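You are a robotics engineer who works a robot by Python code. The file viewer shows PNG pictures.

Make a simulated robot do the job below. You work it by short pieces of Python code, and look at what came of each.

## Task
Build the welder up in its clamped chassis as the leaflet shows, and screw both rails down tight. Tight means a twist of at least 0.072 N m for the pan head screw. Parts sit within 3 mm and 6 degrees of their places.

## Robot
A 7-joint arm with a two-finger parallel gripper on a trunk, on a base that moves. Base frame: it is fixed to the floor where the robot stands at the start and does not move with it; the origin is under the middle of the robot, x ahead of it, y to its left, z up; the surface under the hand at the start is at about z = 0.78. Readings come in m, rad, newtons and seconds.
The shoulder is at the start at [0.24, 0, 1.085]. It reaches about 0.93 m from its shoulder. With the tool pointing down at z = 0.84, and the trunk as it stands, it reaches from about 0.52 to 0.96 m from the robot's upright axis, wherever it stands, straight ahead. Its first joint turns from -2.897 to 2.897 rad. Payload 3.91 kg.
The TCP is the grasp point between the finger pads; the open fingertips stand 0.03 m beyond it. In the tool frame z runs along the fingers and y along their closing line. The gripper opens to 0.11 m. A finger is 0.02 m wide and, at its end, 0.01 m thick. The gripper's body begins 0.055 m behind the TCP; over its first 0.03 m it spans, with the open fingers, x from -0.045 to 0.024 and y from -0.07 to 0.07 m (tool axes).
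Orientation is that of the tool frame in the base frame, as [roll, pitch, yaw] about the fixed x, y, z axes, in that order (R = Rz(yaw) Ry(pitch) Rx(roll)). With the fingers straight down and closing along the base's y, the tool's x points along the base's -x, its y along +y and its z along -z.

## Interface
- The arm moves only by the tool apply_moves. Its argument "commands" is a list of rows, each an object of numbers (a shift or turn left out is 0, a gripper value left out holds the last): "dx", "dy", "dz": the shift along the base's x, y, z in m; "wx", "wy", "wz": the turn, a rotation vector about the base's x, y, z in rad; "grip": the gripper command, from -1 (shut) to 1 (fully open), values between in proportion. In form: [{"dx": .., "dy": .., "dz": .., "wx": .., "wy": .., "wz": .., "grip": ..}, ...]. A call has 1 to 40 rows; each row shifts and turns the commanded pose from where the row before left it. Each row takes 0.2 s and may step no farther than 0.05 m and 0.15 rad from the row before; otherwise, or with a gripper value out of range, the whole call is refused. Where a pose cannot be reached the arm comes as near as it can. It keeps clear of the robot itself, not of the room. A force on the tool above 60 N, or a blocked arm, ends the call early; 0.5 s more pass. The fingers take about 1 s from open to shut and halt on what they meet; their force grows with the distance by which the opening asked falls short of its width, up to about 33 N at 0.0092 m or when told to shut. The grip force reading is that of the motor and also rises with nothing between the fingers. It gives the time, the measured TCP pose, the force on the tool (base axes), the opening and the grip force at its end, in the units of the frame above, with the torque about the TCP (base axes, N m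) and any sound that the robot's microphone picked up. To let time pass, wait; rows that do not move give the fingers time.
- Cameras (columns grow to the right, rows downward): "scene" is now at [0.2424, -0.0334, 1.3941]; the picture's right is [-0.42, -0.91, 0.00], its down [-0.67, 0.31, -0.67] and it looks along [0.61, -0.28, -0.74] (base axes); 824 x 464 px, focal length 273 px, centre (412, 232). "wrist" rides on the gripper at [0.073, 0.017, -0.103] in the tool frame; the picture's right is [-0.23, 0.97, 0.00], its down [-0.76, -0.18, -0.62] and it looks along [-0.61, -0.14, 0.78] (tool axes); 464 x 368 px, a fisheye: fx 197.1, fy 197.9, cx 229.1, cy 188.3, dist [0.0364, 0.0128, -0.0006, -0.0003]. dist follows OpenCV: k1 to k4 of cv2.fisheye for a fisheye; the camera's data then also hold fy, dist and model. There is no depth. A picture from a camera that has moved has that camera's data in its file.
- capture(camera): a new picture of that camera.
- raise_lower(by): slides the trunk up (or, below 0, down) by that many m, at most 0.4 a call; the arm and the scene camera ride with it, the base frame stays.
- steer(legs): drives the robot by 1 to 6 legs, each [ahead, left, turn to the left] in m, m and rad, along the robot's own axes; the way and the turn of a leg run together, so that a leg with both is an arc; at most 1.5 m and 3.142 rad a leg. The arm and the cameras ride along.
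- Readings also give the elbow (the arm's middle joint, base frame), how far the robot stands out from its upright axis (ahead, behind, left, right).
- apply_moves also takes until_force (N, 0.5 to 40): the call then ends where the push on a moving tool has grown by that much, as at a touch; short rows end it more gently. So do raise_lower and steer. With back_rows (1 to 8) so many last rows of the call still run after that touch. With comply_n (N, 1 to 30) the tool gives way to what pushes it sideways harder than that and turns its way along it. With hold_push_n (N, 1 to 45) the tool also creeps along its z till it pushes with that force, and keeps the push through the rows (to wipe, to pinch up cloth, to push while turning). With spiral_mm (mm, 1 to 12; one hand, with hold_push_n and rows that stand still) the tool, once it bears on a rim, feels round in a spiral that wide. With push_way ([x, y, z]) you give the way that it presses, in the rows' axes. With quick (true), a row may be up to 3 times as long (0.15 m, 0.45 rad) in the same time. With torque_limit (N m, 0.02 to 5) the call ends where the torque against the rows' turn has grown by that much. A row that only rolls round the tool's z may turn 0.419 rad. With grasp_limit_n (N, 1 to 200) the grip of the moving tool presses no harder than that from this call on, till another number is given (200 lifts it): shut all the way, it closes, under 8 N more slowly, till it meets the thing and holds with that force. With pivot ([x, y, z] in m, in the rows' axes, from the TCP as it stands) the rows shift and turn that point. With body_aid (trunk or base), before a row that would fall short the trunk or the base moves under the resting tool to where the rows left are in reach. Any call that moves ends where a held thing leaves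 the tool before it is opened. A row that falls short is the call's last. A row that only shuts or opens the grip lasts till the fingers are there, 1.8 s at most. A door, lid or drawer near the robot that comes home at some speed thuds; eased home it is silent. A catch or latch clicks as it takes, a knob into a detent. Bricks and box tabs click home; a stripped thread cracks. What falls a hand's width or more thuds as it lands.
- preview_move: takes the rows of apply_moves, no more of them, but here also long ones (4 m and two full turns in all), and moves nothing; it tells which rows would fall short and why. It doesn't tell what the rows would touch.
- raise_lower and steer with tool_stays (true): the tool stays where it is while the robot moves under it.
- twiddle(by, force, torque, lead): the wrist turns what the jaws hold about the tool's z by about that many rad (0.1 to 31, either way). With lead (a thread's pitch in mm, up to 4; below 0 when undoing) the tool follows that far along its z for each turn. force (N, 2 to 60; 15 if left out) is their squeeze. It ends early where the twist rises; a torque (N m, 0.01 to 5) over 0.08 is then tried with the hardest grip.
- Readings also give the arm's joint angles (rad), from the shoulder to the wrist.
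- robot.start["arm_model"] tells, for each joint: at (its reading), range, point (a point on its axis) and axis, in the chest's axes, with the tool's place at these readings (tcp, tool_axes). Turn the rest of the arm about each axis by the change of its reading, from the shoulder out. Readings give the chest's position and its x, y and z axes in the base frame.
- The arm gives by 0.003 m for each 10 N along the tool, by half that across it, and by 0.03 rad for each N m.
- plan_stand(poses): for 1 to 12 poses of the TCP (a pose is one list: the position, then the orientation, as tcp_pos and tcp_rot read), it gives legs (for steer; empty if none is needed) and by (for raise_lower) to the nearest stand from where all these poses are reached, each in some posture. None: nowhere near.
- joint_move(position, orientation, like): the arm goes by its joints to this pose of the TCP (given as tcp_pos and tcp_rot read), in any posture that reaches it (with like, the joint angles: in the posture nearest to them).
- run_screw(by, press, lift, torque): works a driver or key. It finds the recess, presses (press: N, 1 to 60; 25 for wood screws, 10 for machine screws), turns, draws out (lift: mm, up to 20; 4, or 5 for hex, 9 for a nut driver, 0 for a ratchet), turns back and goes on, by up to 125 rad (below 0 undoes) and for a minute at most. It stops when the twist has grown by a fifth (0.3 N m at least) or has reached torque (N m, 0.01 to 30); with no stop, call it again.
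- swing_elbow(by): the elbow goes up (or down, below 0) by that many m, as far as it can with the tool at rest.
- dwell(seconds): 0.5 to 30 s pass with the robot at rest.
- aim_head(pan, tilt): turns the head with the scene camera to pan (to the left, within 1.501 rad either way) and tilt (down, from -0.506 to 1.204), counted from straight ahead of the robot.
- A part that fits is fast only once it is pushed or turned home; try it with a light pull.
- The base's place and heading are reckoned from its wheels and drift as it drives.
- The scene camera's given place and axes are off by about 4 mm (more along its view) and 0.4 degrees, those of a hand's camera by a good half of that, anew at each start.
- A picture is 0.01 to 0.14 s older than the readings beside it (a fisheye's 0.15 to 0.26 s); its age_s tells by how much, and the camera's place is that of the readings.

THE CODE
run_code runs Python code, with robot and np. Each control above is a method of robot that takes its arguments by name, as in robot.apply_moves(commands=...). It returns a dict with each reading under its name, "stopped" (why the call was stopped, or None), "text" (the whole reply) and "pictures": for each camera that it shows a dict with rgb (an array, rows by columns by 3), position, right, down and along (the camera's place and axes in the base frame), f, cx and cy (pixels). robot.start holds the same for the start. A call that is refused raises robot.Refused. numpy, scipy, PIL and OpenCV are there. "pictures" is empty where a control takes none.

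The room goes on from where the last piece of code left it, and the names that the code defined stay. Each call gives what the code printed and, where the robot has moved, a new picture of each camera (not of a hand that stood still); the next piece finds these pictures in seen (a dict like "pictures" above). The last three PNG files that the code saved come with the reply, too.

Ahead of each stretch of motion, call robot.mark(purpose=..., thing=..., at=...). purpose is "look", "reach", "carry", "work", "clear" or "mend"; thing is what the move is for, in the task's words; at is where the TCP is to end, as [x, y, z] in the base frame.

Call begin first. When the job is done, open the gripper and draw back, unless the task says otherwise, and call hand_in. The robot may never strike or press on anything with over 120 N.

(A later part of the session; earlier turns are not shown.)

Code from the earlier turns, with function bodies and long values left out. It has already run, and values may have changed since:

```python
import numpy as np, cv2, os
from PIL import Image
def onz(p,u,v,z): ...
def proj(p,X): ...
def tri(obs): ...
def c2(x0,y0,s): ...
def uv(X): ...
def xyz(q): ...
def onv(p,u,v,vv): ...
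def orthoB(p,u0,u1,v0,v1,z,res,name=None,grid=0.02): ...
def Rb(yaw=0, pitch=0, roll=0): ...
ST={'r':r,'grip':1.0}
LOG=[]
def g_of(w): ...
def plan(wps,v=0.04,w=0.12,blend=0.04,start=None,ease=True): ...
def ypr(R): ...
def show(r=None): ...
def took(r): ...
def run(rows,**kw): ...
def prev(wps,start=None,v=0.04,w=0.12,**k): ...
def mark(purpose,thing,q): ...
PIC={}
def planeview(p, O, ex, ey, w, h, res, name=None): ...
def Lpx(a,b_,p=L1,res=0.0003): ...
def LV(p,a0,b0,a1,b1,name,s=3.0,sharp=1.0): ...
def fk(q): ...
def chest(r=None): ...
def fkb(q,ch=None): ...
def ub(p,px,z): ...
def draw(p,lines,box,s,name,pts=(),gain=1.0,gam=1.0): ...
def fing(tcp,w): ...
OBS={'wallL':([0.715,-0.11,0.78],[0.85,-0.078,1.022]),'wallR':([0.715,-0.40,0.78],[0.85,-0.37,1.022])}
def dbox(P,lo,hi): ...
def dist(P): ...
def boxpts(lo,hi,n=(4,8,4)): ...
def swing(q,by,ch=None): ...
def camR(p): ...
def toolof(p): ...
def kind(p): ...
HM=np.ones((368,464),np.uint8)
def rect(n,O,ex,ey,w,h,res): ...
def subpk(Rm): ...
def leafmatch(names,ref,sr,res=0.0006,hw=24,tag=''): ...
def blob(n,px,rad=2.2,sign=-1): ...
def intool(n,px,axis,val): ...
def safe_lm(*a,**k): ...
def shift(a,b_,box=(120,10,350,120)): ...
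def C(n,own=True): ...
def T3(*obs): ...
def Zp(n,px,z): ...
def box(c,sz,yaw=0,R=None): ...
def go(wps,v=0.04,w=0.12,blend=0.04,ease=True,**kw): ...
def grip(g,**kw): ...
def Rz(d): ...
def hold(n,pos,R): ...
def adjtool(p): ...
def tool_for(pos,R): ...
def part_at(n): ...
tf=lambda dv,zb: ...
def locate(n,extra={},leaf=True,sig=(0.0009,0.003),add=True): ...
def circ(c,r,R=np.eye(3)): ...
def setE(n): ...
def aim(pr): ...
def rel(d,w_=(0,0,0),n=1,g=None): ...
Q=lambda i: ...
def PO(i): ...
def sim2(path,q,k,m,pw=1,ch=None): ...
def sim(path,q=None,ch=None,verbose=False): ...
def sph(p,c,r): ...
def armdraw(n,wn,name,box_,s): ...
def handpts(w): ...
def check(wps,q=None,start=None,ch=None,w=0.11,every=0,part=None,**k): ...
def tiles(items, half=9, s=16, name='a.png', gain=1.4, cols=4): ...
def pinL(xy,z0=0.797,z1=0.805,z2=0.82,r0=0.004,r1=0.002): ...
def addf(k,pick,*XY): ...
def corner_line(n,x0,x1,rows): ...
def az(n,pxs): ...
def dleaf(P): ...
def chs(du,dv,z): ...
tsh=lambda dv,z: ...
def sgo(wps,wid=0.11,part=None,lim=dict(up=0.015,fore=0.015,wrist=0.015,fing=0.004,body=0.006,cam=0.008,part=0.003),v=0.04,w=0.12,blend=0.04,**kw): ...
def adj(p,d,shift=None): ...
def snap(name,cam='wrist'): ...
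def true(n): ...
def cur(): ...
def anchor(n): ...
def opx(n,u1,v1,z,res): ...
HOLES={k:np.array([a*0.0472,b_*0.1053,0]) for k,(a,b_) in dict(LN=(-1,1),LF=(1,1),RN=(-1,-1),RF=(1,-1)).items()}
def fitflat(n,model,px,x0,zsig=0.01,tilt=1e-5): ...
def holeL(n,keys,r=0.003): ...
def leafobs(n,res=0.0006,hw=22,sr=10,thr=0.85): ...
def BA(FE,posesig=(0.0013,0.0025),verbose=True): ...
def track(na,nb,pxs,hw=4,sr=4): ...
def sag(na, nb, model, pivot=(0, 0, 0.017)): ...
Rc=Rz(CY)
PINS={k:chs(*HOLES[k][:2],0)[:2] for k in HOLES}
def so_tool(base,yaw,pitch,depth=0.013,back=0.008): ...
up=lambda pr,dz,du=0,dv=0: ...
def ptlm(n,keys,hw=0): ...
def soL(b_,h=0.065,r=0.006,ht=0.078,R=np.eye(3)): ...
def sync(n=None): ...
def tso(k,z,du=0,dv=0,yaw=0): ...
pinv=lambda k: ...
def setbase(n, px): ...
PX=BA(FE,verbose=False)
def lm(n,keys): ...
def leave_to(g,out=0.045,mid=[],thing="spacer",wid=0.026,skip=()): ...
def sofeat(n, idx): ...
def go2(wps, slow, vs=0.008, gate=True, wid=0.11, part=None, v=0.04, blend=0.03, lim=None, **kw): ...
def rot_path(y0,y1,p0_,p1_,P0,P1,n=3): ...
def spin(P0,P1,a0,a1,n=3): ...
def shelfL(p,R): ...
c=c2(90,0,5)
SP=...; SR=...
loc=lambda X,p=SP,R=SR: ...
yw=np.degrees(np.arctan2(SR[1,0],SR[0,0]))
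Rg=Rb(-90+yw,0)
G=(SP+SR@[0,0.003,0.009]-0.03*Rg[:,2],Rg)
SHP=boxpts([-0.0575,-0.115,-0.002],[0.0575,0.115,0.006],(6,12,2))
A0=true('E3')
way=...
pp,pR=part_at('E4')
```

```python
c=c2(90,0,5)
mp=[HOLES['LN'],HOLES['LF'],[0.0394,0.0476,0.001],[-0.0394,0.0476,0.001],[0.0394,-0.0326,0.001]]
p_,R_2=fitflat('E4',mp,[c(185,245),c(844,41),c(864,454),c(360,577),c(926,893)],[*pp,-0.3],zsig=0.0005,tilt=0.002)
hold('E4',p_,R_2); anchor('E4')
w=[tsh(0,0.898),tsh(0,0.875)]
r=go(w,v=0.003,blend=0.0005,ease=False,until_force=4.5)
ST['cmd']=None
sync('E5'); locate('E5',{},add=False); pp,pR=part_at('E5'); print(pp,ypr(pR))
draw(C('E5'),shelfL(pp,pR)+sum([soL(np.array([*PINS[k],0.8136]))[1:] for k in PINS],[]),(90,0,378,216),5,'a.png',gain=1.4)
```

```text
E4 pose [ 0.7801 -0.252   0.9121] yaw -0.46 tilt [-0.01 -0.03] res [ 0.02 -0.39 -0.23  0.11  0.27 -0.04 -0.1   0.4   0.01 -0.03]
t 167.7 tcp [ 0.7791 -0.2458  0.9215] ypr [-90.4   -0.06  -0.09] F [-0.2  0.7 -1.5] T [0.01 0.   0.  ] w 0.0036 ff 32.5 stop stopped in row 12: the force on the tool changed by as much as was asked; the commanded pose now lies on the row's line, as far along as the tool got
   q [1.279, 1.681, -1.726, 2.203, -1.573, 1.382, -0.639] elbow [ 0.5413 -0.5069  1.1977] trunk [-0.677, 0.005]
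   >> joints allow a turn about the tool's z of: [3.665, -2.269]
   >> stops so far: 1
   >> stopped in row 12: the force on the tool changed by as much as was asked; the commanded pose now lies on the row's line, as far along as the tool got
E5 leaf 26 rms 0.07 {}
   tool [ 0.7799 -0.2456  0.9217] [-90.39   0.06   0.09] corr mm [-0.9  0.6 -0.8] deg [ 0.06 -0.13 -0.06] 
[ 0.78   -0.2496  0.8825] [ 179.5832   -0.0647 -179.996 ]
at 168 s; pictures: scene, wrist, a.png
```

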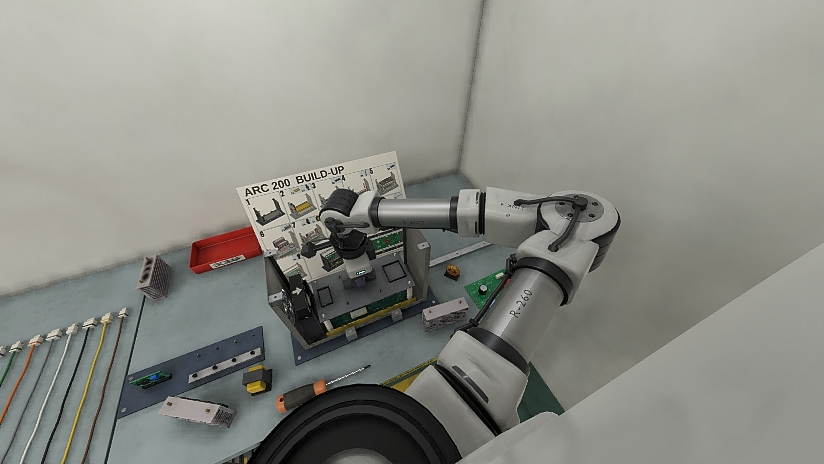

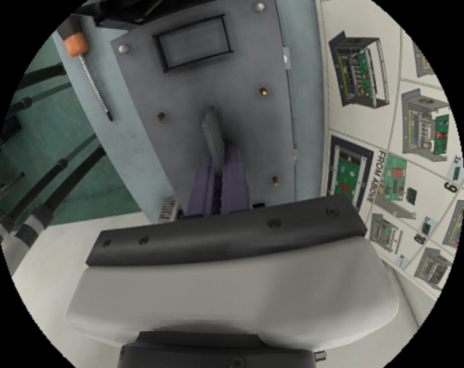

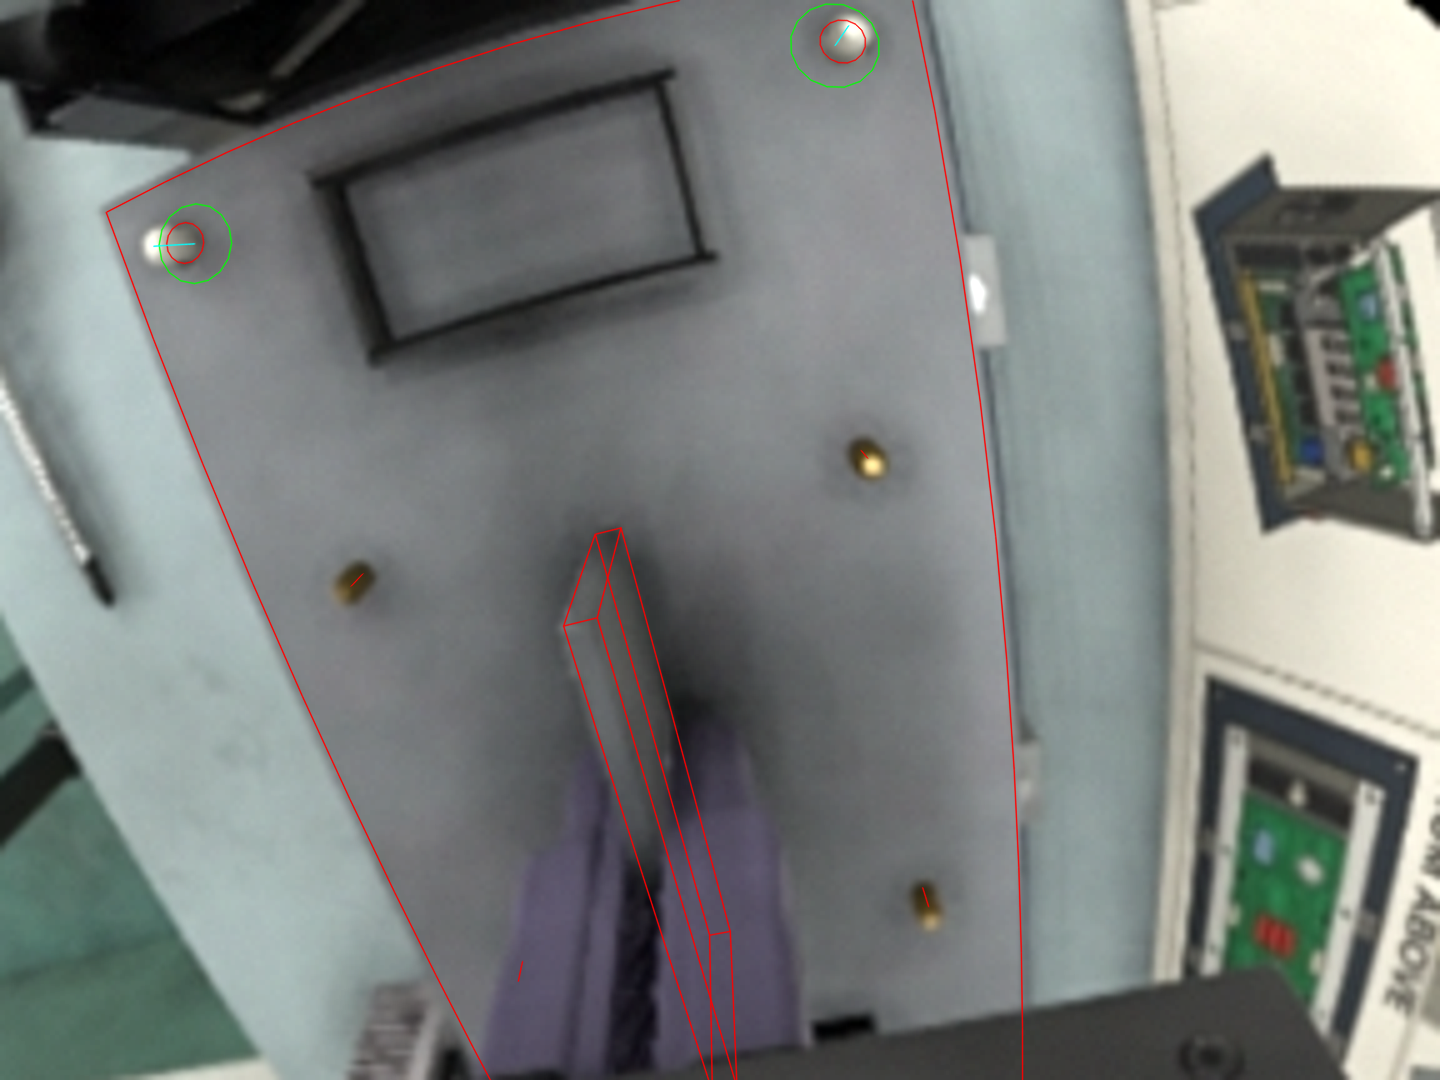

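```python
for l in LOG:
    t=l['text']
    if 'heard' in t or l['stopped']: print(round(l['time'],1),np.round(uv(np.array(l['tcp_pos'])),4),np.round(l['contact_force'],1),[x for x in t.split('\n') if 'heard' in x],(l['stopped'] or '')[:40])
snap('S8','scene'); draw(C('S8'),[],(280,230,440,350),8,'a.png',gain=1.5)
```

```text
25.8 [ 0.7798 -0.1186  0.9611] [ 2.  -0.8 -0.9] [] stopped in row 9: the force on the tool 
27.5 [ 0.7799 -0.1181  0.9481] [ 0.2 -2.4 -0.1] [] stopped in row 6: the force on the tool 
38.3 [ 0.7908 -0.4596  1.1013] [-0.3  0.2  1. ] [] stopped in leg 1: the robot was blocked 
56.1 [ 0.7217 -0.256   0.8444] [-1.5  1.3  0.2] [] stopped in row 9: the force on the tool 
74.7 [ 0.7818 -0.2314  0.8626] [-0.5  0.  -3.2] [] stopped in row 9: the force on the tool 
88.9 [ 0.8264 -0.3482  0.9012] [0.8 0.4 0.4] [] stopped in row 5: the force on the tool 
91.1 [ 0.8269 -0.3453  0.8873] [ 1.4  1.2 -1.4] ['heard: snap'] stopped in row 8: the force on the tool 
92.0 [ 0.827  -0.3453  0.8873] [-0.4  0.2 -0.6] [] stopped in row 2: the force on the tool 
107.5 [ 0.7327 -0.3441  0.889 ] [ 0.  -0.4 -1.1] ['heard: snap'] stopped in row 10: the force on the tool
108.6 [ 0.7328 -0.344   0.889 ] [ 0.2 -0.4 -1.1] [] stopped in row 3: the force on the tool 
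125.8 [ 0.8288 -0.1568  0.8888] [-1.6 -3.3 -1.1] ['heard: snap'] stopped in row 9: the force on the tool 
127.3 [ 0.8289 -0.157   0.8888] [-2.1 -3.3  0.1] [] stopped in row 3: the force on the tool 
145.9 [ 0.7328 -0.1563  0.8883] [ 3.6 -2.6 -2.4] ['heard: snap'] stopped in row 10: the force on the tool
147.1 [ 0.733  -0.1563  0.8883] [ 1.4 -1.3 -0.1] [] stopped in row 3: the force on the tool 
167.7 [ 0.7809 -0.2458  0.9227] [-0.1  0.7 -1.5] [] stopped in row 12: the force on the tool
at 168 s; pictures: a.png
```

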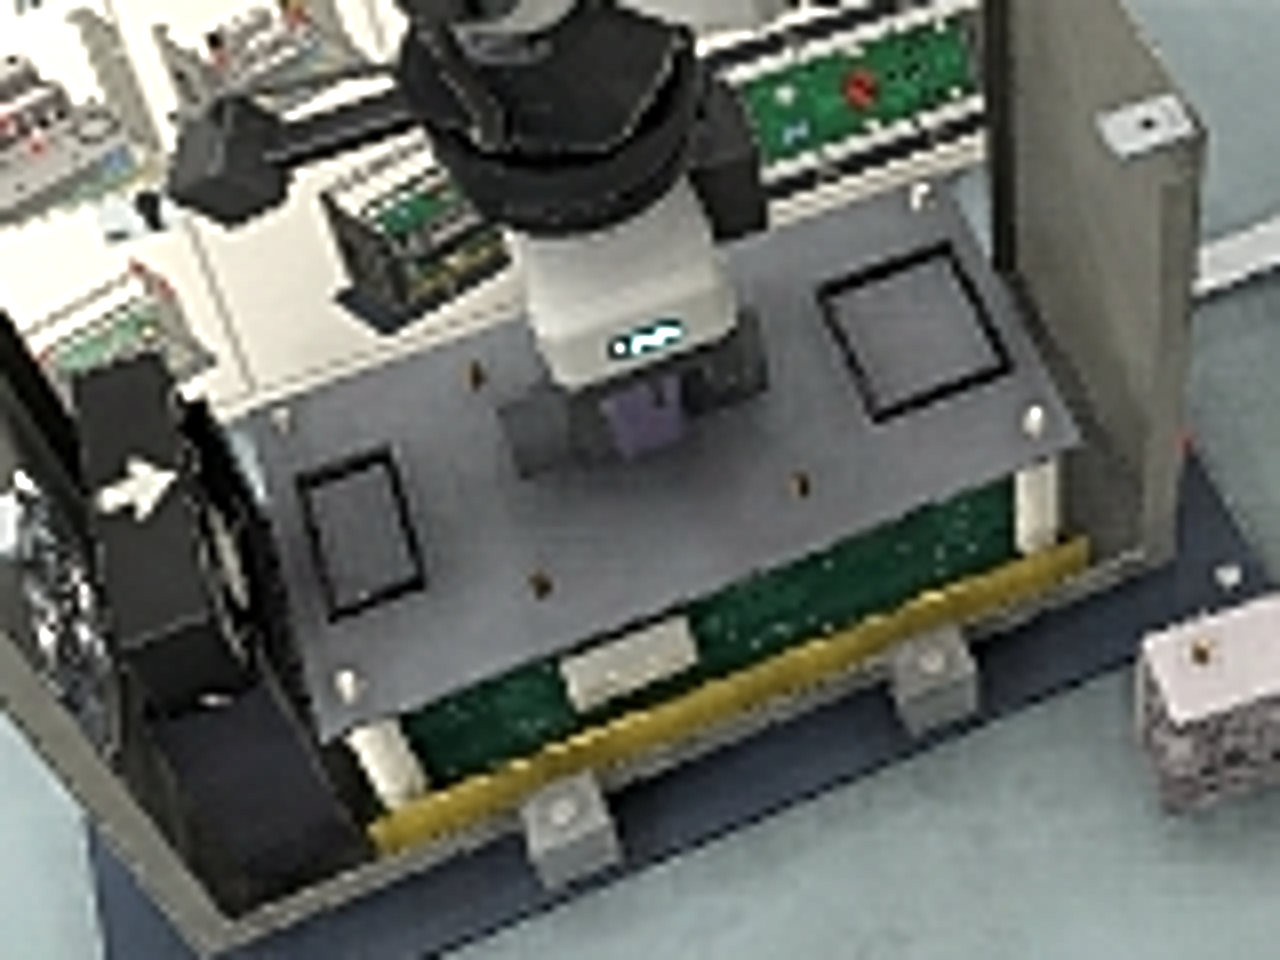

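```python
mark("work","shelf",true('E5')[0])
r=run(rel([0,0,-0.005],n=5),until_force=8); ST['cmd']=None
sync('E6'); locate('E6',{},add=False); print(part_at('E6')[0])
def views(X,rad=0.07,maxn=12,size=360,names=None,gain=1.4,name='a.png',cols=4,L=[]):
    out=[]
    for n in (names or PIC):
        try: p=C(n)
        except Exception as e: continue
        Xb=xyz(np.array(X)); d=Xb-p['position']; dist_=np.linalg.norm(d)
        if d@p['along']<0.3*dist_: continue
        m=proj(p,Xb); H,W=p['rgb'].shape[:2]
        if not(5<m[0]<W-5 and 5<m[1]<H-5): continue
        if W<500 and (HM[int(m[1]),int(m[0])]==0 or np.hypot(m[0]-229,m[1]-188)>235): continue
        out.append((p['f']/dist_,n,m))
    out.sort(reverse=True); out=out[:maxn]; ims=[]; cv=[]
    for sc,n,m in out:
        h=max(int(rad*sc),6); p=dict(C(n)); pad=200; p['rgb']=np.pad(p['rgb'],((pad,pad),(pad,pad),(0,0))); p['cx']+=pad; p['cy']+=pad
        x0,y0=int(m[0])-h,int(m[1])-h; s=size/(2*h)
        im=draw(p,L,(x0+pad,y0+pad,x0+2*h+pad,y0+2*h+pad),s+1e-9,None,gain=gain)[:size,:size].copy(); cv2.putText(im,'%s %.1fmm/px'%(n,1000/sc),(3,14),0,0.5,(255,255,0),1); ims.append(im); cv.append((n,x0,y0,s))
    while len(ims)%cols: ims.append(np.zeros_like(ims[0]))
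    Image.fromarray(np.vstack([np.hstack(ims[i:i+cols]) for i in range(0,len(ims),cols)])).save(name)
    def pick(X,Y):
        n,x0,y0,s=cv[int(Y//size)*cols+int(X//size)]; return n,(x0+(X%size)/s-0.5,y0+(Y%size)/s-0.5)
    return pick
pkB=views([0.655,-0.41,0.81],name='a.png'); pkA=views([0.68,0.14,0.81],name='b.png')
```

```text
t 169.2 tcp [ 0.7794 -0.2457  0.921 ] ypr [-90.4   -0.06   0.02] F [-1.3 -0.2  1. ] T [0.02 0.03 0.  ] w 0.0036 ff 33.0 stop stopped in row 5: the force on the tool changed by as much as was asked; the commanded pose now lies on the row's line, as far along as the tool got
   q [1.279, 1.681, -1.728, 2.201, -1.573, 1.381, -0.639] elbow [ 0.5413 -0.5069  1.1977] trunk [-0.677, 0.005]
   >> joints allow a turn about the tool's z of: [3.665, -2.269]
   >> stops so far: 1
   >> stopped in row 5: the force on the tool changed by as much as was asked; the commanded pose now lies on the row's line, as far along as the tool got
E6 leaf 27 rms 0.07 {}
   tool [ 0.78   -0.2455  0.9214] [-90.39   0.03   0.15] corr mm [-1.1  0.6 -0.5] deg [ 0.04 -0.12 -0.05] 
[ 0.7801 -0.2494  0.8822]
at 169 s; pictures: scene, wrist, a.png, b.png
```

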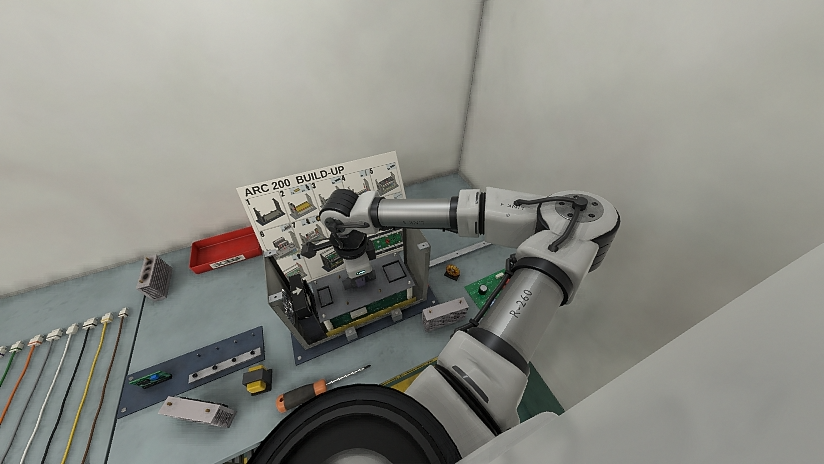

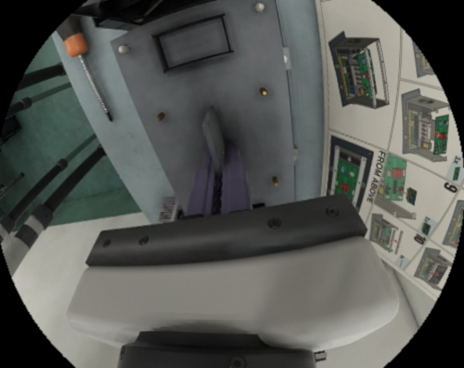

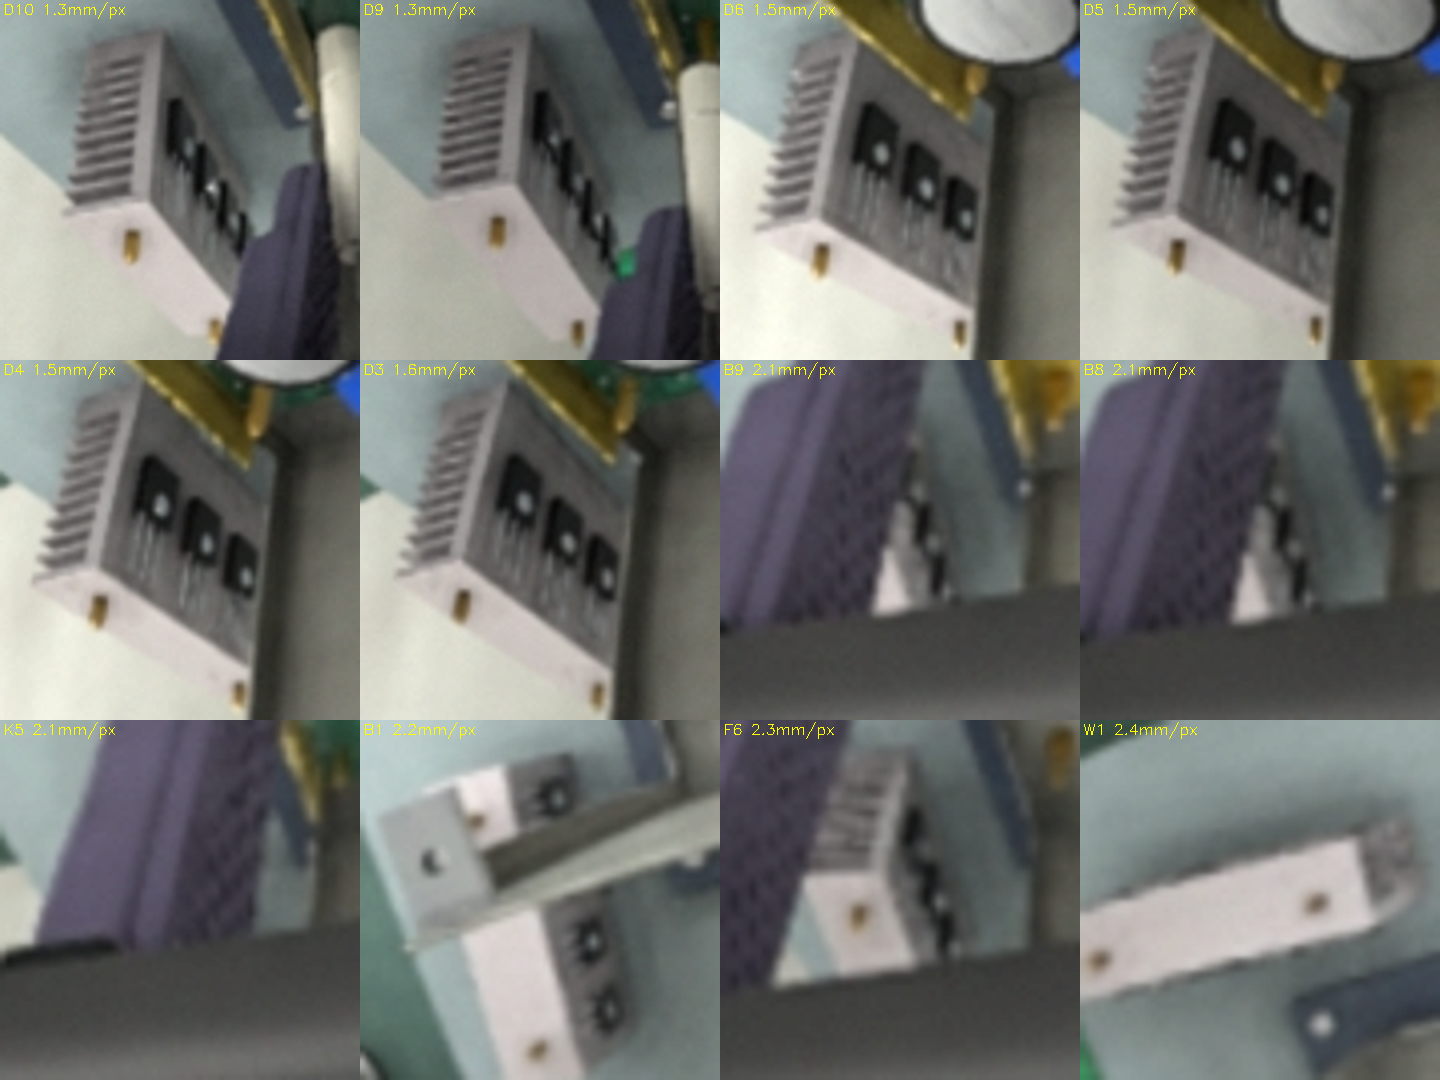

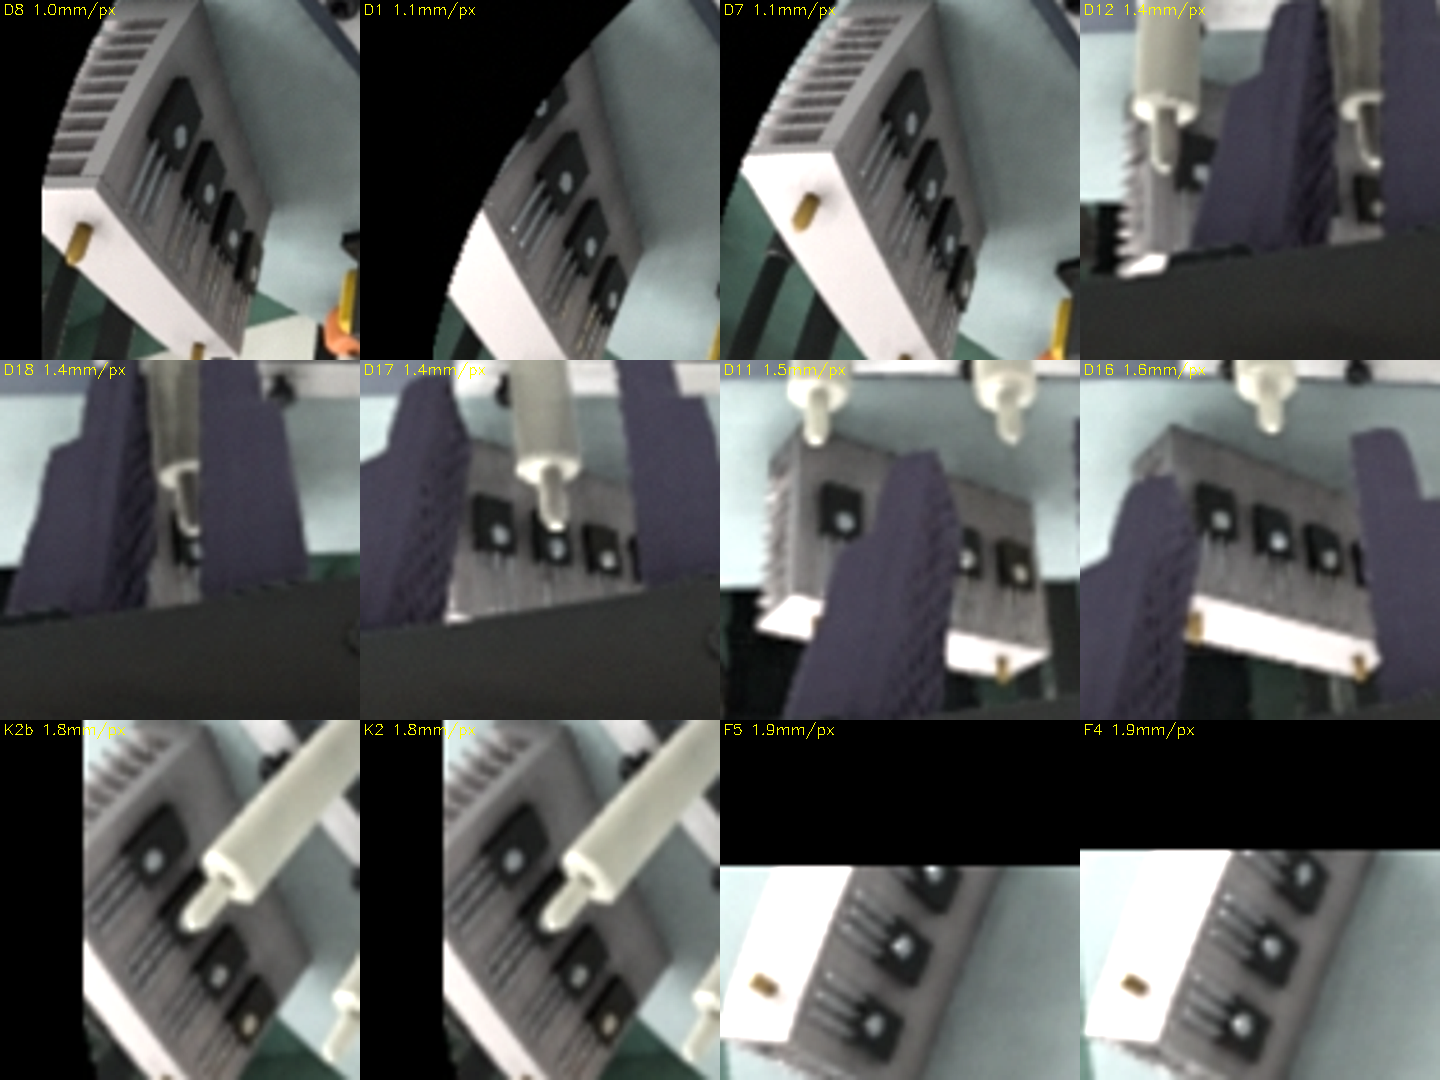

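```python
print('B')
bl=T3(pkB(132,233),pkB(498,219),pkB(823,248),pkB(101,599),pkB(480,820),pkB(1319,903))
blt=T3(pkB(131,259),pkB(497,244),pkB(819,275),pkB(96,625),pkB(1312,905))
br=T3(pkB(214,322),pkB(577,323),pkB(960,322),pkB(239,683),pkB(542,1046),pkB(1103,960))
cn=T3(pkB(65,212),pkB(435,198),pkB(758,230),pkB(33,582),pkB(1357,837))
cf=T3(pkB(148,200),pkB(515,183),pkB(822,222),pkB(96,570),pkB(1374,926),pkB(505,764))
cb=T3(pkB(163,30),pkB(528,27),pkB(858,40),pkB(571,753))
print('A')
al=T3(pkA(84,229),pkA(811,199),pkA(1196,617))
ar=T3(pkA(1002,660),pkA(1358,657),pkA(771,988),pkA(1142,988),pkA(198,346))
af=T3(pkA(96,188),pkA(834,152),pkA(795,596))
ab=T3(pkA(272,207),pkA(987,222),pkA(1029,498),pkA(308,958),pkA(645,250))
al0=T3(pkA(806,438),pkA(1172,425),pkA(925,0+0)) if 0 else None
```

```text
B
[ 0.6579 -0.3749  0.8484] [[1.12, -0.15], [0.08, 0.07], [-0.46, -0.33], [-0.3, 0.56], [-0.0, 0.56], [0.49, -0.2]]
[ 0.6573 -0.3755  0.8566] [[0.81, -0.26], [-0.32, -0.07], [-0.38, -0.46], [-0.07, 0.61], [-0.11, 0.01]]
[ 0.6494 -0.454   0.848 ] [[0.86, -0.7], [0.11, -0.16], [-0.24, 0.11], [-0.09, 0.88], [0.0, 0.43], [0.44, -0.46]]
[ 0.643  -0.3595  0.8454] [[0.72, -0.1], [-1.27, -0.31], [-0.73, -0.41], [0.17, 0.18], [-0.45, 0.56]]
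[ 0.6714 -0.361   0.8481] [[1.28, 0.03], [0.29, -0.16], [-1.31, -0.62], [-0.04, 0.2], [0.28, 0.31], [-0.46, 0.76]]
[ 0.6715 -0.3604  0.7837] [[0.85, 1.0], [0.65, 0.47], [-0.19, -1.59], [-0.78, -0.03]]
A
[0.6947 0.1693 0.8479] [[0.32, -1.03], [0.23, 0.36], [-0.12, 0.41]]
[0.6546 0.1028 0.8492] [[0.13, 0.04], [-0.23, 0.82], [0.72, 0.07], [-0.08, 0.16], [-0.03, -0.61]]
[0.7148 0.1758 0.8483] [[0.08, 0.14], [-0.09, -0.01], [-0.02, -0.06]]
[0.6619 0.0873 0.781 ] [[0.16, -0.68], [0.06, 2.02], [-0.51, 0.96], [1.02, 0.02], [-0.28, -1.99]]
at 169 s; pictures: none, as the robot has not moved
```

```python
SHP0,SHR0=part_at('E6'); SHP0=SHP0.copy(); print(SHP0,ypr(SHR0))
shf=lambda du,dv,dz=0:np.array([*(chs(du,dv,0)[:2]+[0.0003,0]),0.8818+dz])
OBS['shelf']=([0.721,-0.365,0.879],[0.838,-0.134,0.893]); OBS['fin']=([0.777,-0.285,0.88],[0.783,-0.204,0.9225])
for k in ('soRF','soRN','soLF','soLN','caps','relay'): OBS.pop(k,None)
HB,HBy=np.array([0.6537,-0.4145,0.848]),-6.1
HA,HAy=np.array([0.6747,0.136,0.848]),-31
def hs_tool(P,yaw,off=0,pitch=0,depth=0.019):
    R=Rb(yaw,pitch); ax=Rb(yaw,0)[:,0]
    return np.array(P)+off*ax+[0,0,-depth+0.01*abs(np.sin(np.radians(pitch)))]-0.03*R[:,2],R
def handclear(p,R,w):
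    return {n:round(float(dist(p+P@R.T).min()),4) for n,P in handpts(w).items()}
for off in (0,-0.008,-0.015):
    for pit in (0,-8,-15):
        g=hs_tool(HB,-90+HBy,off,pit); print(off,pit,g[0],handclear(*g,0.05),handclear(g[0]+[0,0,0.06],g[1],0.05),handclear(g[0]+[0,0,0.12],g[1],0.05))
pkC=views([0.66,-0.63,0.78],rad=0.13,size=480,cols=3,maxn=6,name='a.png')
```

```text
[ 0.7801 -0.2494  0.8822] [179.5785  -0.1198 179.9801]
0 0 [ 0.6537 -0.4145  0.859 ] {'fing': 0.0178, 'body': 0.0, 'cam': 0.0303} {'fing': 0.0178, 'body': 0.0, 'cam': 0.0216} {'fing': 0.0178, 'body': 0.007, 'cam': 0.0517}
0 -8 [ 0.6533 -0.4187  0.8601] {'fing': 0.0202, 'body': 0.01, 'cam': 0.0134} {'fing': 0.0202, 'body': 0.01, 'cam': 0.0159} {'fing': 0.0202, 'body': 0.0148, 'cam': 0.0563}
0 -15 [ 0.6529 -0.4222  0.8606] {'fing': 0.0226, 'body': 0.0207, 'cam': 0.0128} {'fing': 0.0226, 'body': 0.0207, 'cam': 0.0133} {'fing': 0.0226, 'body': 0.0244, 'cam': 0.0612}
-0.008 0 [ 0.6528 -0.4225  0.859 ] {'fing': 0.0235, 'body': 0.004, 'cam': 0.0233} {'fing': 0.0235, 'body': 0.004, 'cam': 0.0175} {'fing': 0.0235, 'body': 0.0092, 'cam': 0.0501}
-0.008 -8 [ 0.6524 -0.4266  0.8601] {'fing': 0.0264, 'body': 0.018, 'cam': 0.0128} {'fing': 0.0264, 'body': 0.018, 'cam': 0.013} {'fing': 0.0264, 'body': 0.021, 'cam': 0.0555}
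-0.008 -15 [ 0.652  -0.4302  0.8606] {'fing': 0.0292, 'body': 0.0287, 'cam': 0.0129} {'fing': 0.0292, 'body': 0.0287, 'cam': 0.0135} {'fing': 0.0292, 'body': 0.0314, 'cam': 0.0614}
-0.015 0 [ 0.6521 -0.4294  0.859 ] {'fing': 0.0293, 'body': 0.0109, 'cam': 0.0179} {'fing': 0.0293, 'body': 0.0109, 'cam': 0.0165} {'fing': 0.0293, 'body': 0.0147, 'cam': 0.0484}
-0.015 -8 [ 0.6517 -0.4336  0.8601] {'fing': 0.0325, 'body': 0.0249, 'cam': 0.0128} {'fing': 0.0325, 'body': 0.0249, 'cam': 0.0133} {'fing': 0.0325, 'body': 0.0272, 'cam': 0.0556}
-0.015 -15 [ 0.6513 -0.4371  0.8606] {'fing': 0.0344, 'body': 0.0356, 'cam': 0.0129} {'fing': 0.0344, 'body': 0.0356, 'cam': 0.0139} {'fing': 0.0344, 'body': 0.0379, 'cam': 0.0619}
at 169 s; pictures: a.png
```

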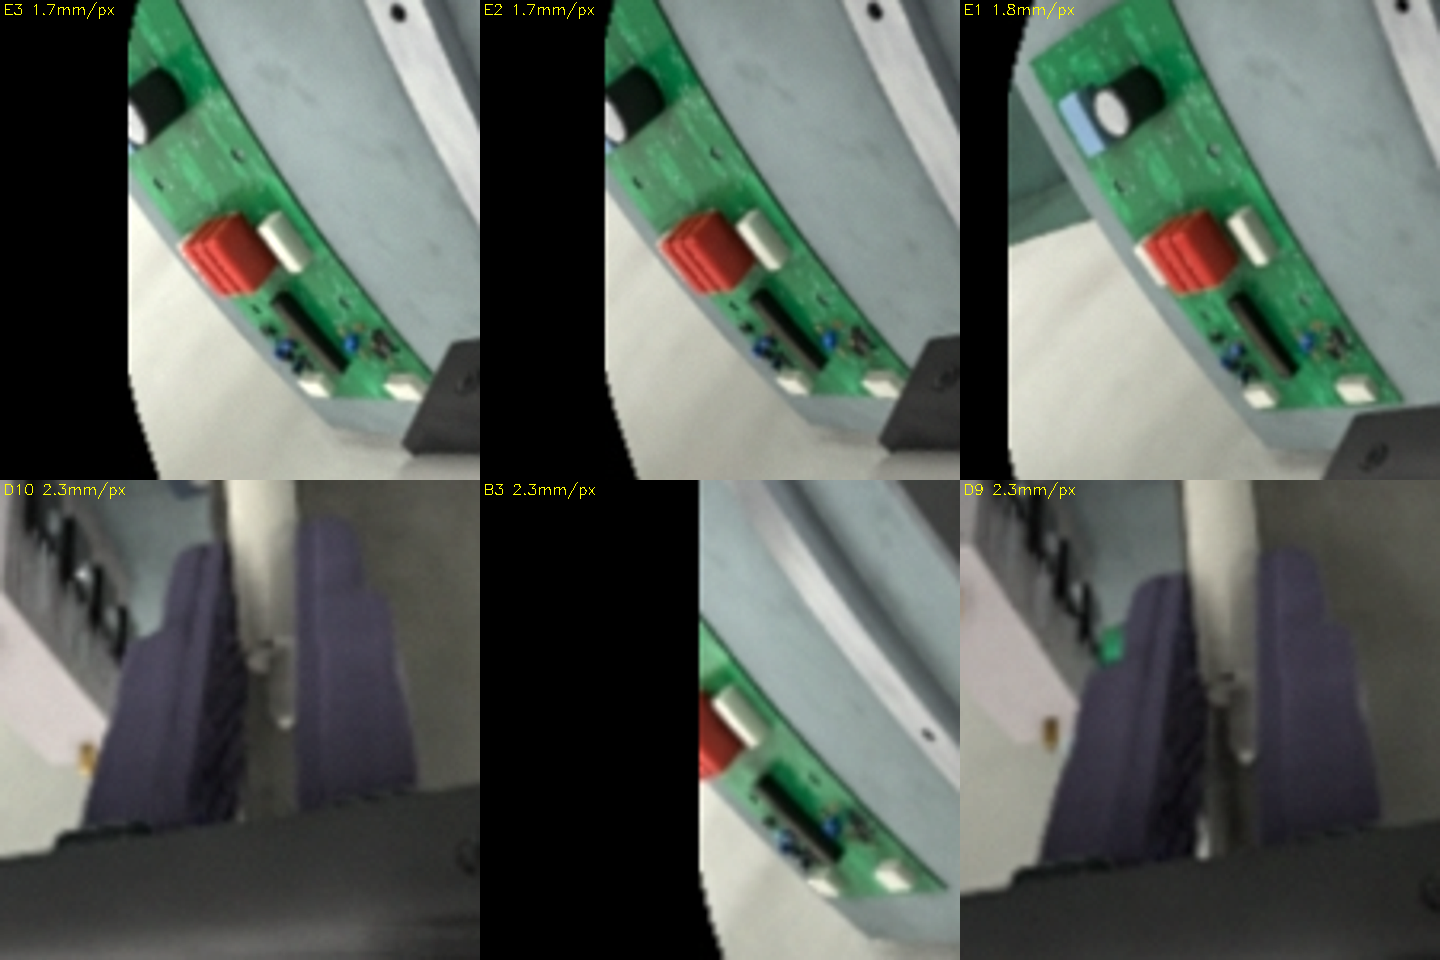

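```python
hs=[T3(pkC(1214,150),pkC(237,153)),T3(pkC(1120,187),pkC(159,186)),T3(pkC(1305,300),pkC(345,301)),T3(pkC(1205,316),pkC(256,309))] if 0 else [Zp(*pkC(*x),0.7805) for x in ((1214,150),(1120,187),(1305,300),(1205,316))]
print(np.array(hs), np.linalg.norm(hs[0]-hs[1]),np.linalg.norm(hs[0]-hs[2]),np.linalg.norm(hs[2]-hs[3]))
anchor('E6'); A0=ST['cmd']
G=hs_tool(HB,-90+HBy,0,-10)
way=[up(A0,0.05),(np.array([0.70,-0.265,0.99]),Rb(-92,-3),g_of(0.05)),(np.array([0.615,-0.31,0.975]),Rb(-95,-8)),(np.array([0.615,-0.425,0.945]),G[1])]
check(way+[up(G,0.05),G],w=0.05,every=1,blend=0.03)
way2=[up(A0,0.05),(np.array([0.73,-0.29,1.075]),Rb(-92,-3),g_of(0.05)),(np.array([0.655,-0.41,1.06]),Rb(-95,-8)),up(G,0.10)]
check(way2+[up(G,0.05),G],w=0.05,every=1,blend=0.03)
```

```text
[[ 0.7034 -0.5882  0.7805]
 [ 0.6254 -0.5905  0.7805]
 [ 0.7047 -0.6682  0.7805]
 [ 0.6252 -0.6698  0.7805]] 0.07804138903297847 0.07996110464908399 0.07949241680006204
0 [ 0.78   -0.2455  0.9373] [ 1.29  1.7  -1.69  2.21 -1.54  1.39 -0.64] el [ 0.536 -0.506  1.204] err 0.0000 {'fing': 0.006}
1 [ 0.7758 -0.2465  0.9639] [ 1.31  1.73 -1.63  2.22 -1.48  1.42 -0.65] el [ 0.529 -0.507  1.218] err 0.0000 {'fing': 0.02}
2 [ 0.7447 -0.2541  0.9796] [ 1.42  1.75 -1.58  2.31 -1.43  1.43 -0.65] el [ 0.494 -0.517  1.224] err 0.0000 {'fing': 0.019}
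3 [ 0.7074 -0.2643  0.9868] [ 1.54  1.74 -1.54  2.41 -1.4   1.43 -0.67] el [ 0.45  -0.526  1.225] err 0.0000 {'fing': 0.034}
4 [ 0.6718 -0.2799  0.985 ] [ 1.69  1.72 -1.52  2.49 -1.39  1.42 -0.72] el [ 0.397 -0.531  1.218] err 0.0000 {}
5 [ 0.6373 -0.2984  0.9789] [ 1.85  1.69 -1.53  2.54 -1.39  1.41 -0.81] el [ 0.339 -0.527  1.206] err 0.0001 {'body': 0.022}
6 [ 0.6168 -0.3249  0.9712] [ 1.99  1.66 -1.55  2.54 -1.39  1.42 -0.93] el [ 0.292 -0.517  1.195] err 0.0000 {'body': 0.025}
7 [ 0.615  -0.3623  0.9614] [ 2.05  1.64 -1.59  2.46 -1.4   1.43 -1.06] el [ 0.27  -0.511  1.186] err 0.0000 {'body': 0.029}
8 [ 0.6151 -0.401   0.9511] [ 2.09  1.62 -1.62  2.37 -1.41  1.44 -1.19] el [ 0.258 -0.506  1.178] err 0.0000 {'body': 0.026}
9 [ 0.627  -0.4225  0.9343] [ 2.06  1.6  -1.66  2.29 -1.44  1.43 -1.24] el [ 0.267 -0.51   1.168] err 0.0000 {'body': 0.021, 'cam': 0.04}
10 [ 0.6498 -0.4201  0.9062] [ 1.98  1.56 -1.73  2.24 -1.51  1.39 -1.21] el [ 0.293 -0.519  1.153] err 0.0000 {'fing': 0.024, 'body': 0.014, 'cam': 0.016}
11 [ 0.6531 -0.4197  0.8762] [ 1.96  1.52 -1.79  2.21 -1.58  1.36 -1.21] el [ 0.299 -0.52   1.138] err 0.0000 {'fing': 0.021, 'body': 0.013, 'cam': 0.013}
12 [ 0.6531 -0.4197  0.8603] [ 1.96  1.51 -1.83  2.2  -1.61  1.34 -1.22] el [ 0.3   -0.52   1.129] err 0.0000 {'fing': 0.021, 'body': 0.013, 'cam': 0.013}
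rows 13 min {'up': 0.206, 'fore': 0.051, 'wrist': 0.046, 'fing': 0.006, 'body': 0.013, 'cam': 0.013} maxerr 0.0001 qend [ 1.96  1.51 -1.83  2.2  -1.61  1.34 -1.22] el [ 0.3   -0.52   1.129]
0 [ 0.78   -0.2455  0.9368] [ 1.29  1.7  -1.69  2.21 -1.54  1.39 -0.64] el [ 0.536 -0.506  1.204] err 0.0000 {'fing': 0.006}
1 [ 0.7785 -0.2469  0.9653] [ 1.31  1.73 -1.63  2.21 -1.48  1.43 -0.66] el [ 0.531 -0.506  1.218] err 0.0000 {'fing': 0.021}
2 [ 0.766  -0.258   1.0006] [ 1.38  1.77 -1.54  2.24 -1.39  1.46 -0.69] el [ 0.506 -0.512  1.234] err 0.0000 {'fing': 0.034}
3 [ 0.7503 -0.2719  1.0329] [ 1.46  1.8  -1.45  2.25 -1.3   1.5  -0.73] el [ 0.478 -0.517  1.246] err 0.0000 {}
4 [ 0.7344 -0.2872  1.0626] [ 1.54  1.81 -1.36  2.26 -1.22  1.54 -0.78] el [ 0.449 -0.52   1.255] err 0.0000 {}
5 [ 0.7158 -0.3127  1.0721] [ 1.64  1.79 -1.32  2.27 -1.19  1.57 -0.85] el [ 0.414 -0.525  1.249] err 0.0000 {}
6 [ 0.6956 -0.3451  1.0681] [ 1.75  1.75 -1.32  2.27 -1.2   1.59 -0.94] el [ 0.374 -0.527  1.234] err 0.0000 {'fing': 0.022}
7 [ 0.6753 -0.3776  1.0641] [ 1.86  1.71 -1.32  2.26 -1.2   1.62 -1.04] el [ 0.337 -0.525  1.221] err 0.0000 {'fing': 0.007}
8 [ 0.6588 -0.4044  1.0533] [ 1.94  1.67 -1.34  2.24 -1.22  1.63 -1.13] el [ 0.309 -0.521  1.206] err 0.0000 {'fing': 0.01}
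9 [ 0.6543 -0.4137  1.0217] [ 1.96  1.62 -1.41  2.25 -1.29  1.6  -1.16] el [ 0.3   -0.52   1.186] err 0.0000 {'fing': 0.015}
10 [ 0.6536 -0.4175  0.9825] [ 1.97  1.57 -1.5   2.25 -1.37  1.56 -1.18] el [ 0.296 -0.52   1.164] err 0.0000 {'fing': 0.018, 'body': 0.017}
11 [ 0.6532 -0.4196  0.9441] [ 1.98  1.52 -1.59  2.24 -1.46  1.52 -1.19] el [ 0.293 -0.519  1.144] err 0.0000 {'fing': 0.02, 'body': 0.012, 'cam': 0.024}
12 [ 0.6531 -0.4197  0.9065] [ 1.98  1.48 -1.68  2.23 -1.55  1.47 -1.2 ] el [ 0.293 -0.517  1.125] err 0.0000 {'fing': 0.021, 'body': 0.013, 'cam': 0.013}
13 [ 0.6531 -0.4197  0.8757] [ 1.98  1.44 -1.75  2.21 -1.62  1.44 -1.22] el [ 0.294 -0.516  1.11 ] err 0.0000 {'fing': 0.021, 'body': 0.013, 'cam': 0.013}
14 [ 0.6531 -0.4197  0.8603] [ 1.98  1.43 -1.79  2.2  -1.65  1.42 -1.22] el [ 0.295 -0.515  1.102] err 0.0000 {'fing': 0.021, 'body': 0.013, 'cam': 0.013}
rows 15 min {'up': 0.21, 'fore': 0.051, 'wrist': 0.046, 'fing': 0.006, 'body': 0.012, 'cam': 0.013} maxerr 0.0000 qend [ 1.98  1.43 -1.79  2.2  -1.65  1.42 -1.22] el [ 0.295 -0.515  1.102]
at 169 s; pictures: none, as the robot has not moved
```

```python
mark("clear","shelf",A0[0]+[0,0,0.05])
grip(g_of(0.022))
mark("reach","heat sink",G[0])
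way=[up(A0,0.05),(np.array([0.70,-0.265,0.99]),Rb(-92,-3),g_of(0.052)),(np.array([0.615,-0.31,0.975]),Rb(-95,-8)),(np.array([0.618,-0.425,0.945]),G[1]),up(G,0.058,-0.006,-0.002)]
go2(way,[up(G,0.04,-0.002,-0.001)],vs=0.008,wid=0.04,blend=0.025)
sync('H1')
def hsL(p,R,W=0.028,L=0.106,H=0.068):
    return box(p+R@[0,0,-H/2],[W,L,H],R=R)+[([p+R@[0,s_*0.04,0],p+R@[0,s_*0.04,0.009]],(0,255,0)) for s_ in (1,-1)]
draw(C('H1'),hsL(HB,Rz(HBy)),(110,20,398,236),5,'a.png',pts=[PX[k] for k in PX if k.startswith(('jig','bolt','tab'))])
```

```text
t 169.7 tcp [ 0.7794 -0.2457  0.921 ] ypr [-90.4   -0.06   0.02] F [0.2 0.  0.2] T [-0.02  0.01  0.05] w 0.0216 ff 0.1 stop None
   q [1.279, 1.681, -1.728, 2.201, -1.573, 1.381, -0.639] elbow [ 0.5413 -0.5069  1.1977] trunk [-0.677, 0.005]
   >> mean force: [0.12, 0.1, 0.07]
   >> joints allow a turn about the tool's z of: [3.665, -2.269]
   >> stops so far: 1
rows 12 min {'up': 0.206, 'fore': 0.074, 'wrist': 0.069, 'fing': 0.006, 'body': 0.014, 'cam': 0.015} maxerr 0.0001 qend [ 1.98  1.55 -1.74  2.23 -1.52  1.39 -1.21] el [ 0.295 -0.52   1.15 ]
t 173.7 tcp [ 0.6502 -0.4217  0.8996] ypr [-95.96  -9.8   -0.32] F [ 0.2 -0.9 -0.8] T [-0.02  0.01 -0.03] w 0.0515 ff 0.0 stop None
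   q [1.923, 1.761, -1.847, 2.231, -1.414, 1.18, -1.232] elbow [ 0.3148 -0.5279  1.221 ] trunk [-0.677, 0.005]
   >> joints allow a turn about the tool's z of: [2.443, -1.745]
   >> stops so far: 1
   reading - aim mm [-1.  -1.  -0.7]
at 174 s; pictures: scene, wrist, a.png
```

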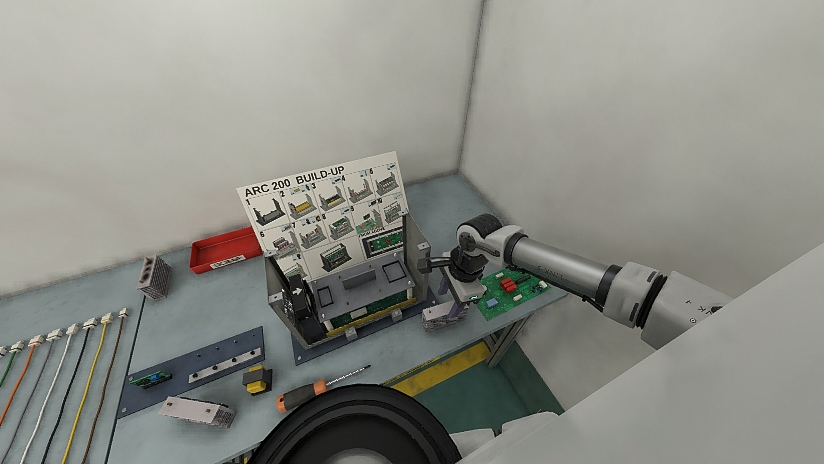

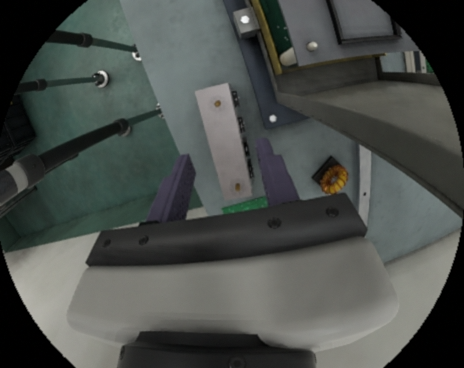

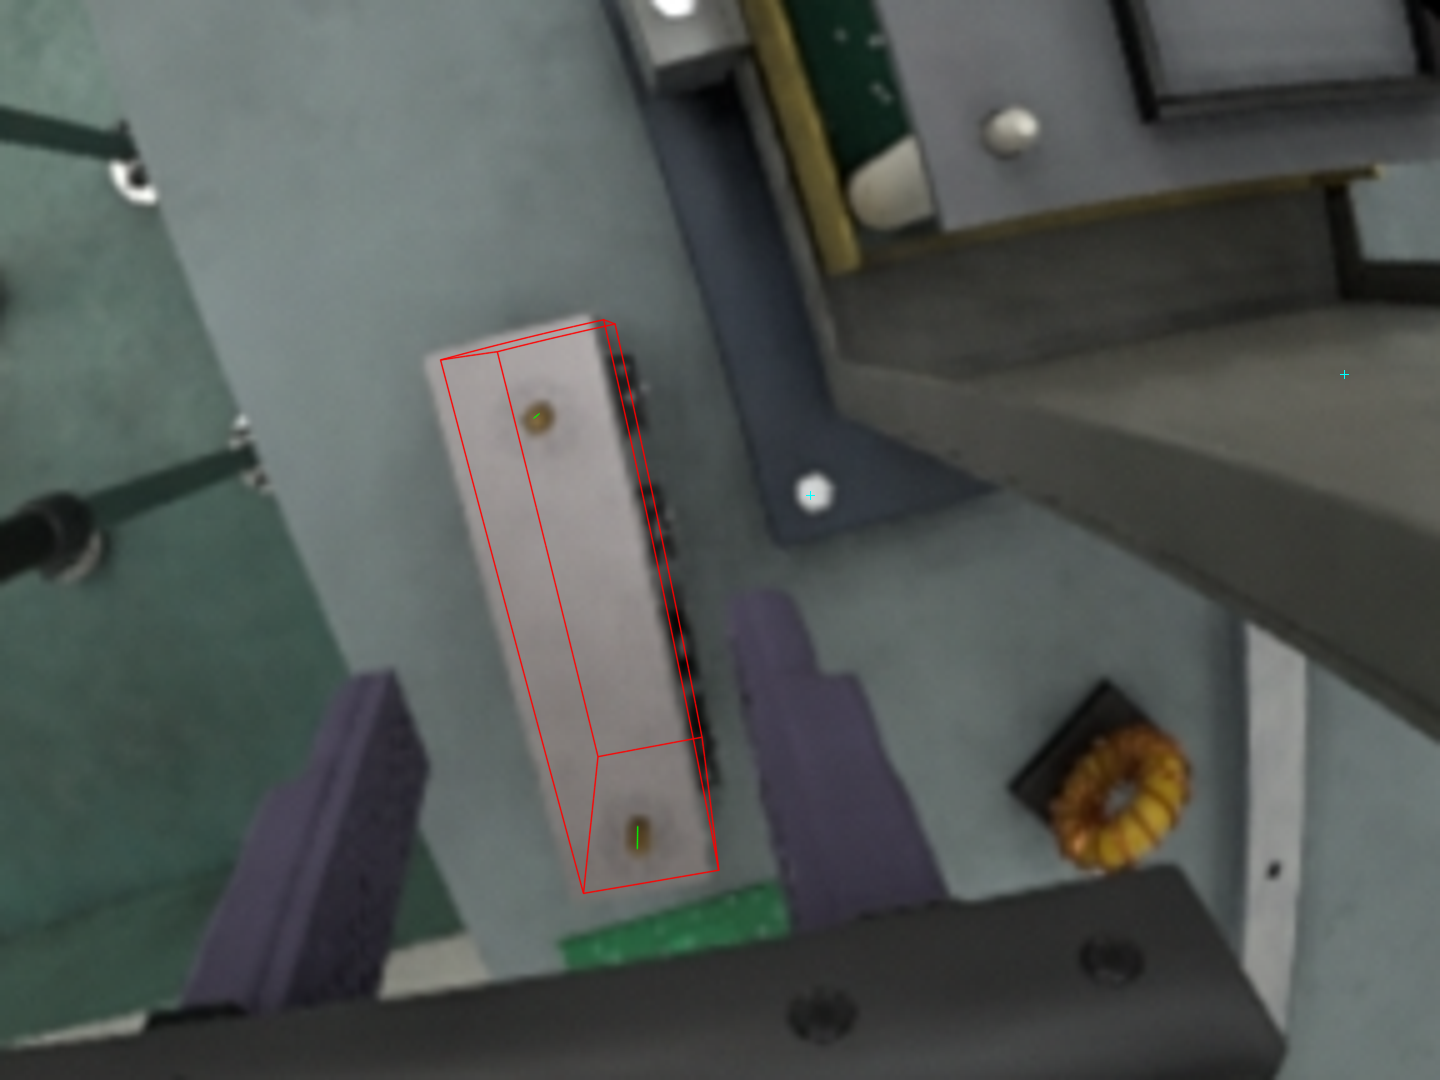

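```python
c=c2(110,20,5)
locate('H1',{'jigRN':c(814,493)},leaf=False,add=False)
hp_,hR_=fitflat('H1',[[0,0.04,0.004],[0,-0.04,0.004]],[c(538.5,417),c(638.5,835)],[*HB,HBy],zsig=0.001)
for px in ((424,356),(590,315),(712,876),(572,903)): print(np.round(hR_.T@(Zp('H1',c(*px),hp_[2])-hp_),4))
```

```text
H1 leaf 0 rms 0.00 {'jigRN': [-0.04, 0.03]}
   tool [ 0.6497 -0.421   0.9   ] [-96.07  -9.67  -0.48] corr mm [-2.8 -0.1 -1.1] deg [-0.03  0.08 -0.09] ('true-aim mm', array([-1.4, -0.3, -0.3]), array([-0.28,  0.51,  0.11]))
H1 pose [ 0.653  -0.4151  0.8474] yaw -6.11 tilt [ 0. -0.] res [-0.02 -0.06  0.02  0.09]
[-0.0168  0.0547 -0.    ]
[ 0.0118  0.0545 -0.    ]
[ 0.0123 -0.0542  0.    ]
[-0.0172 -0.055   0.    ]
at 174 s; pictures: none, as the robot has not moved
```

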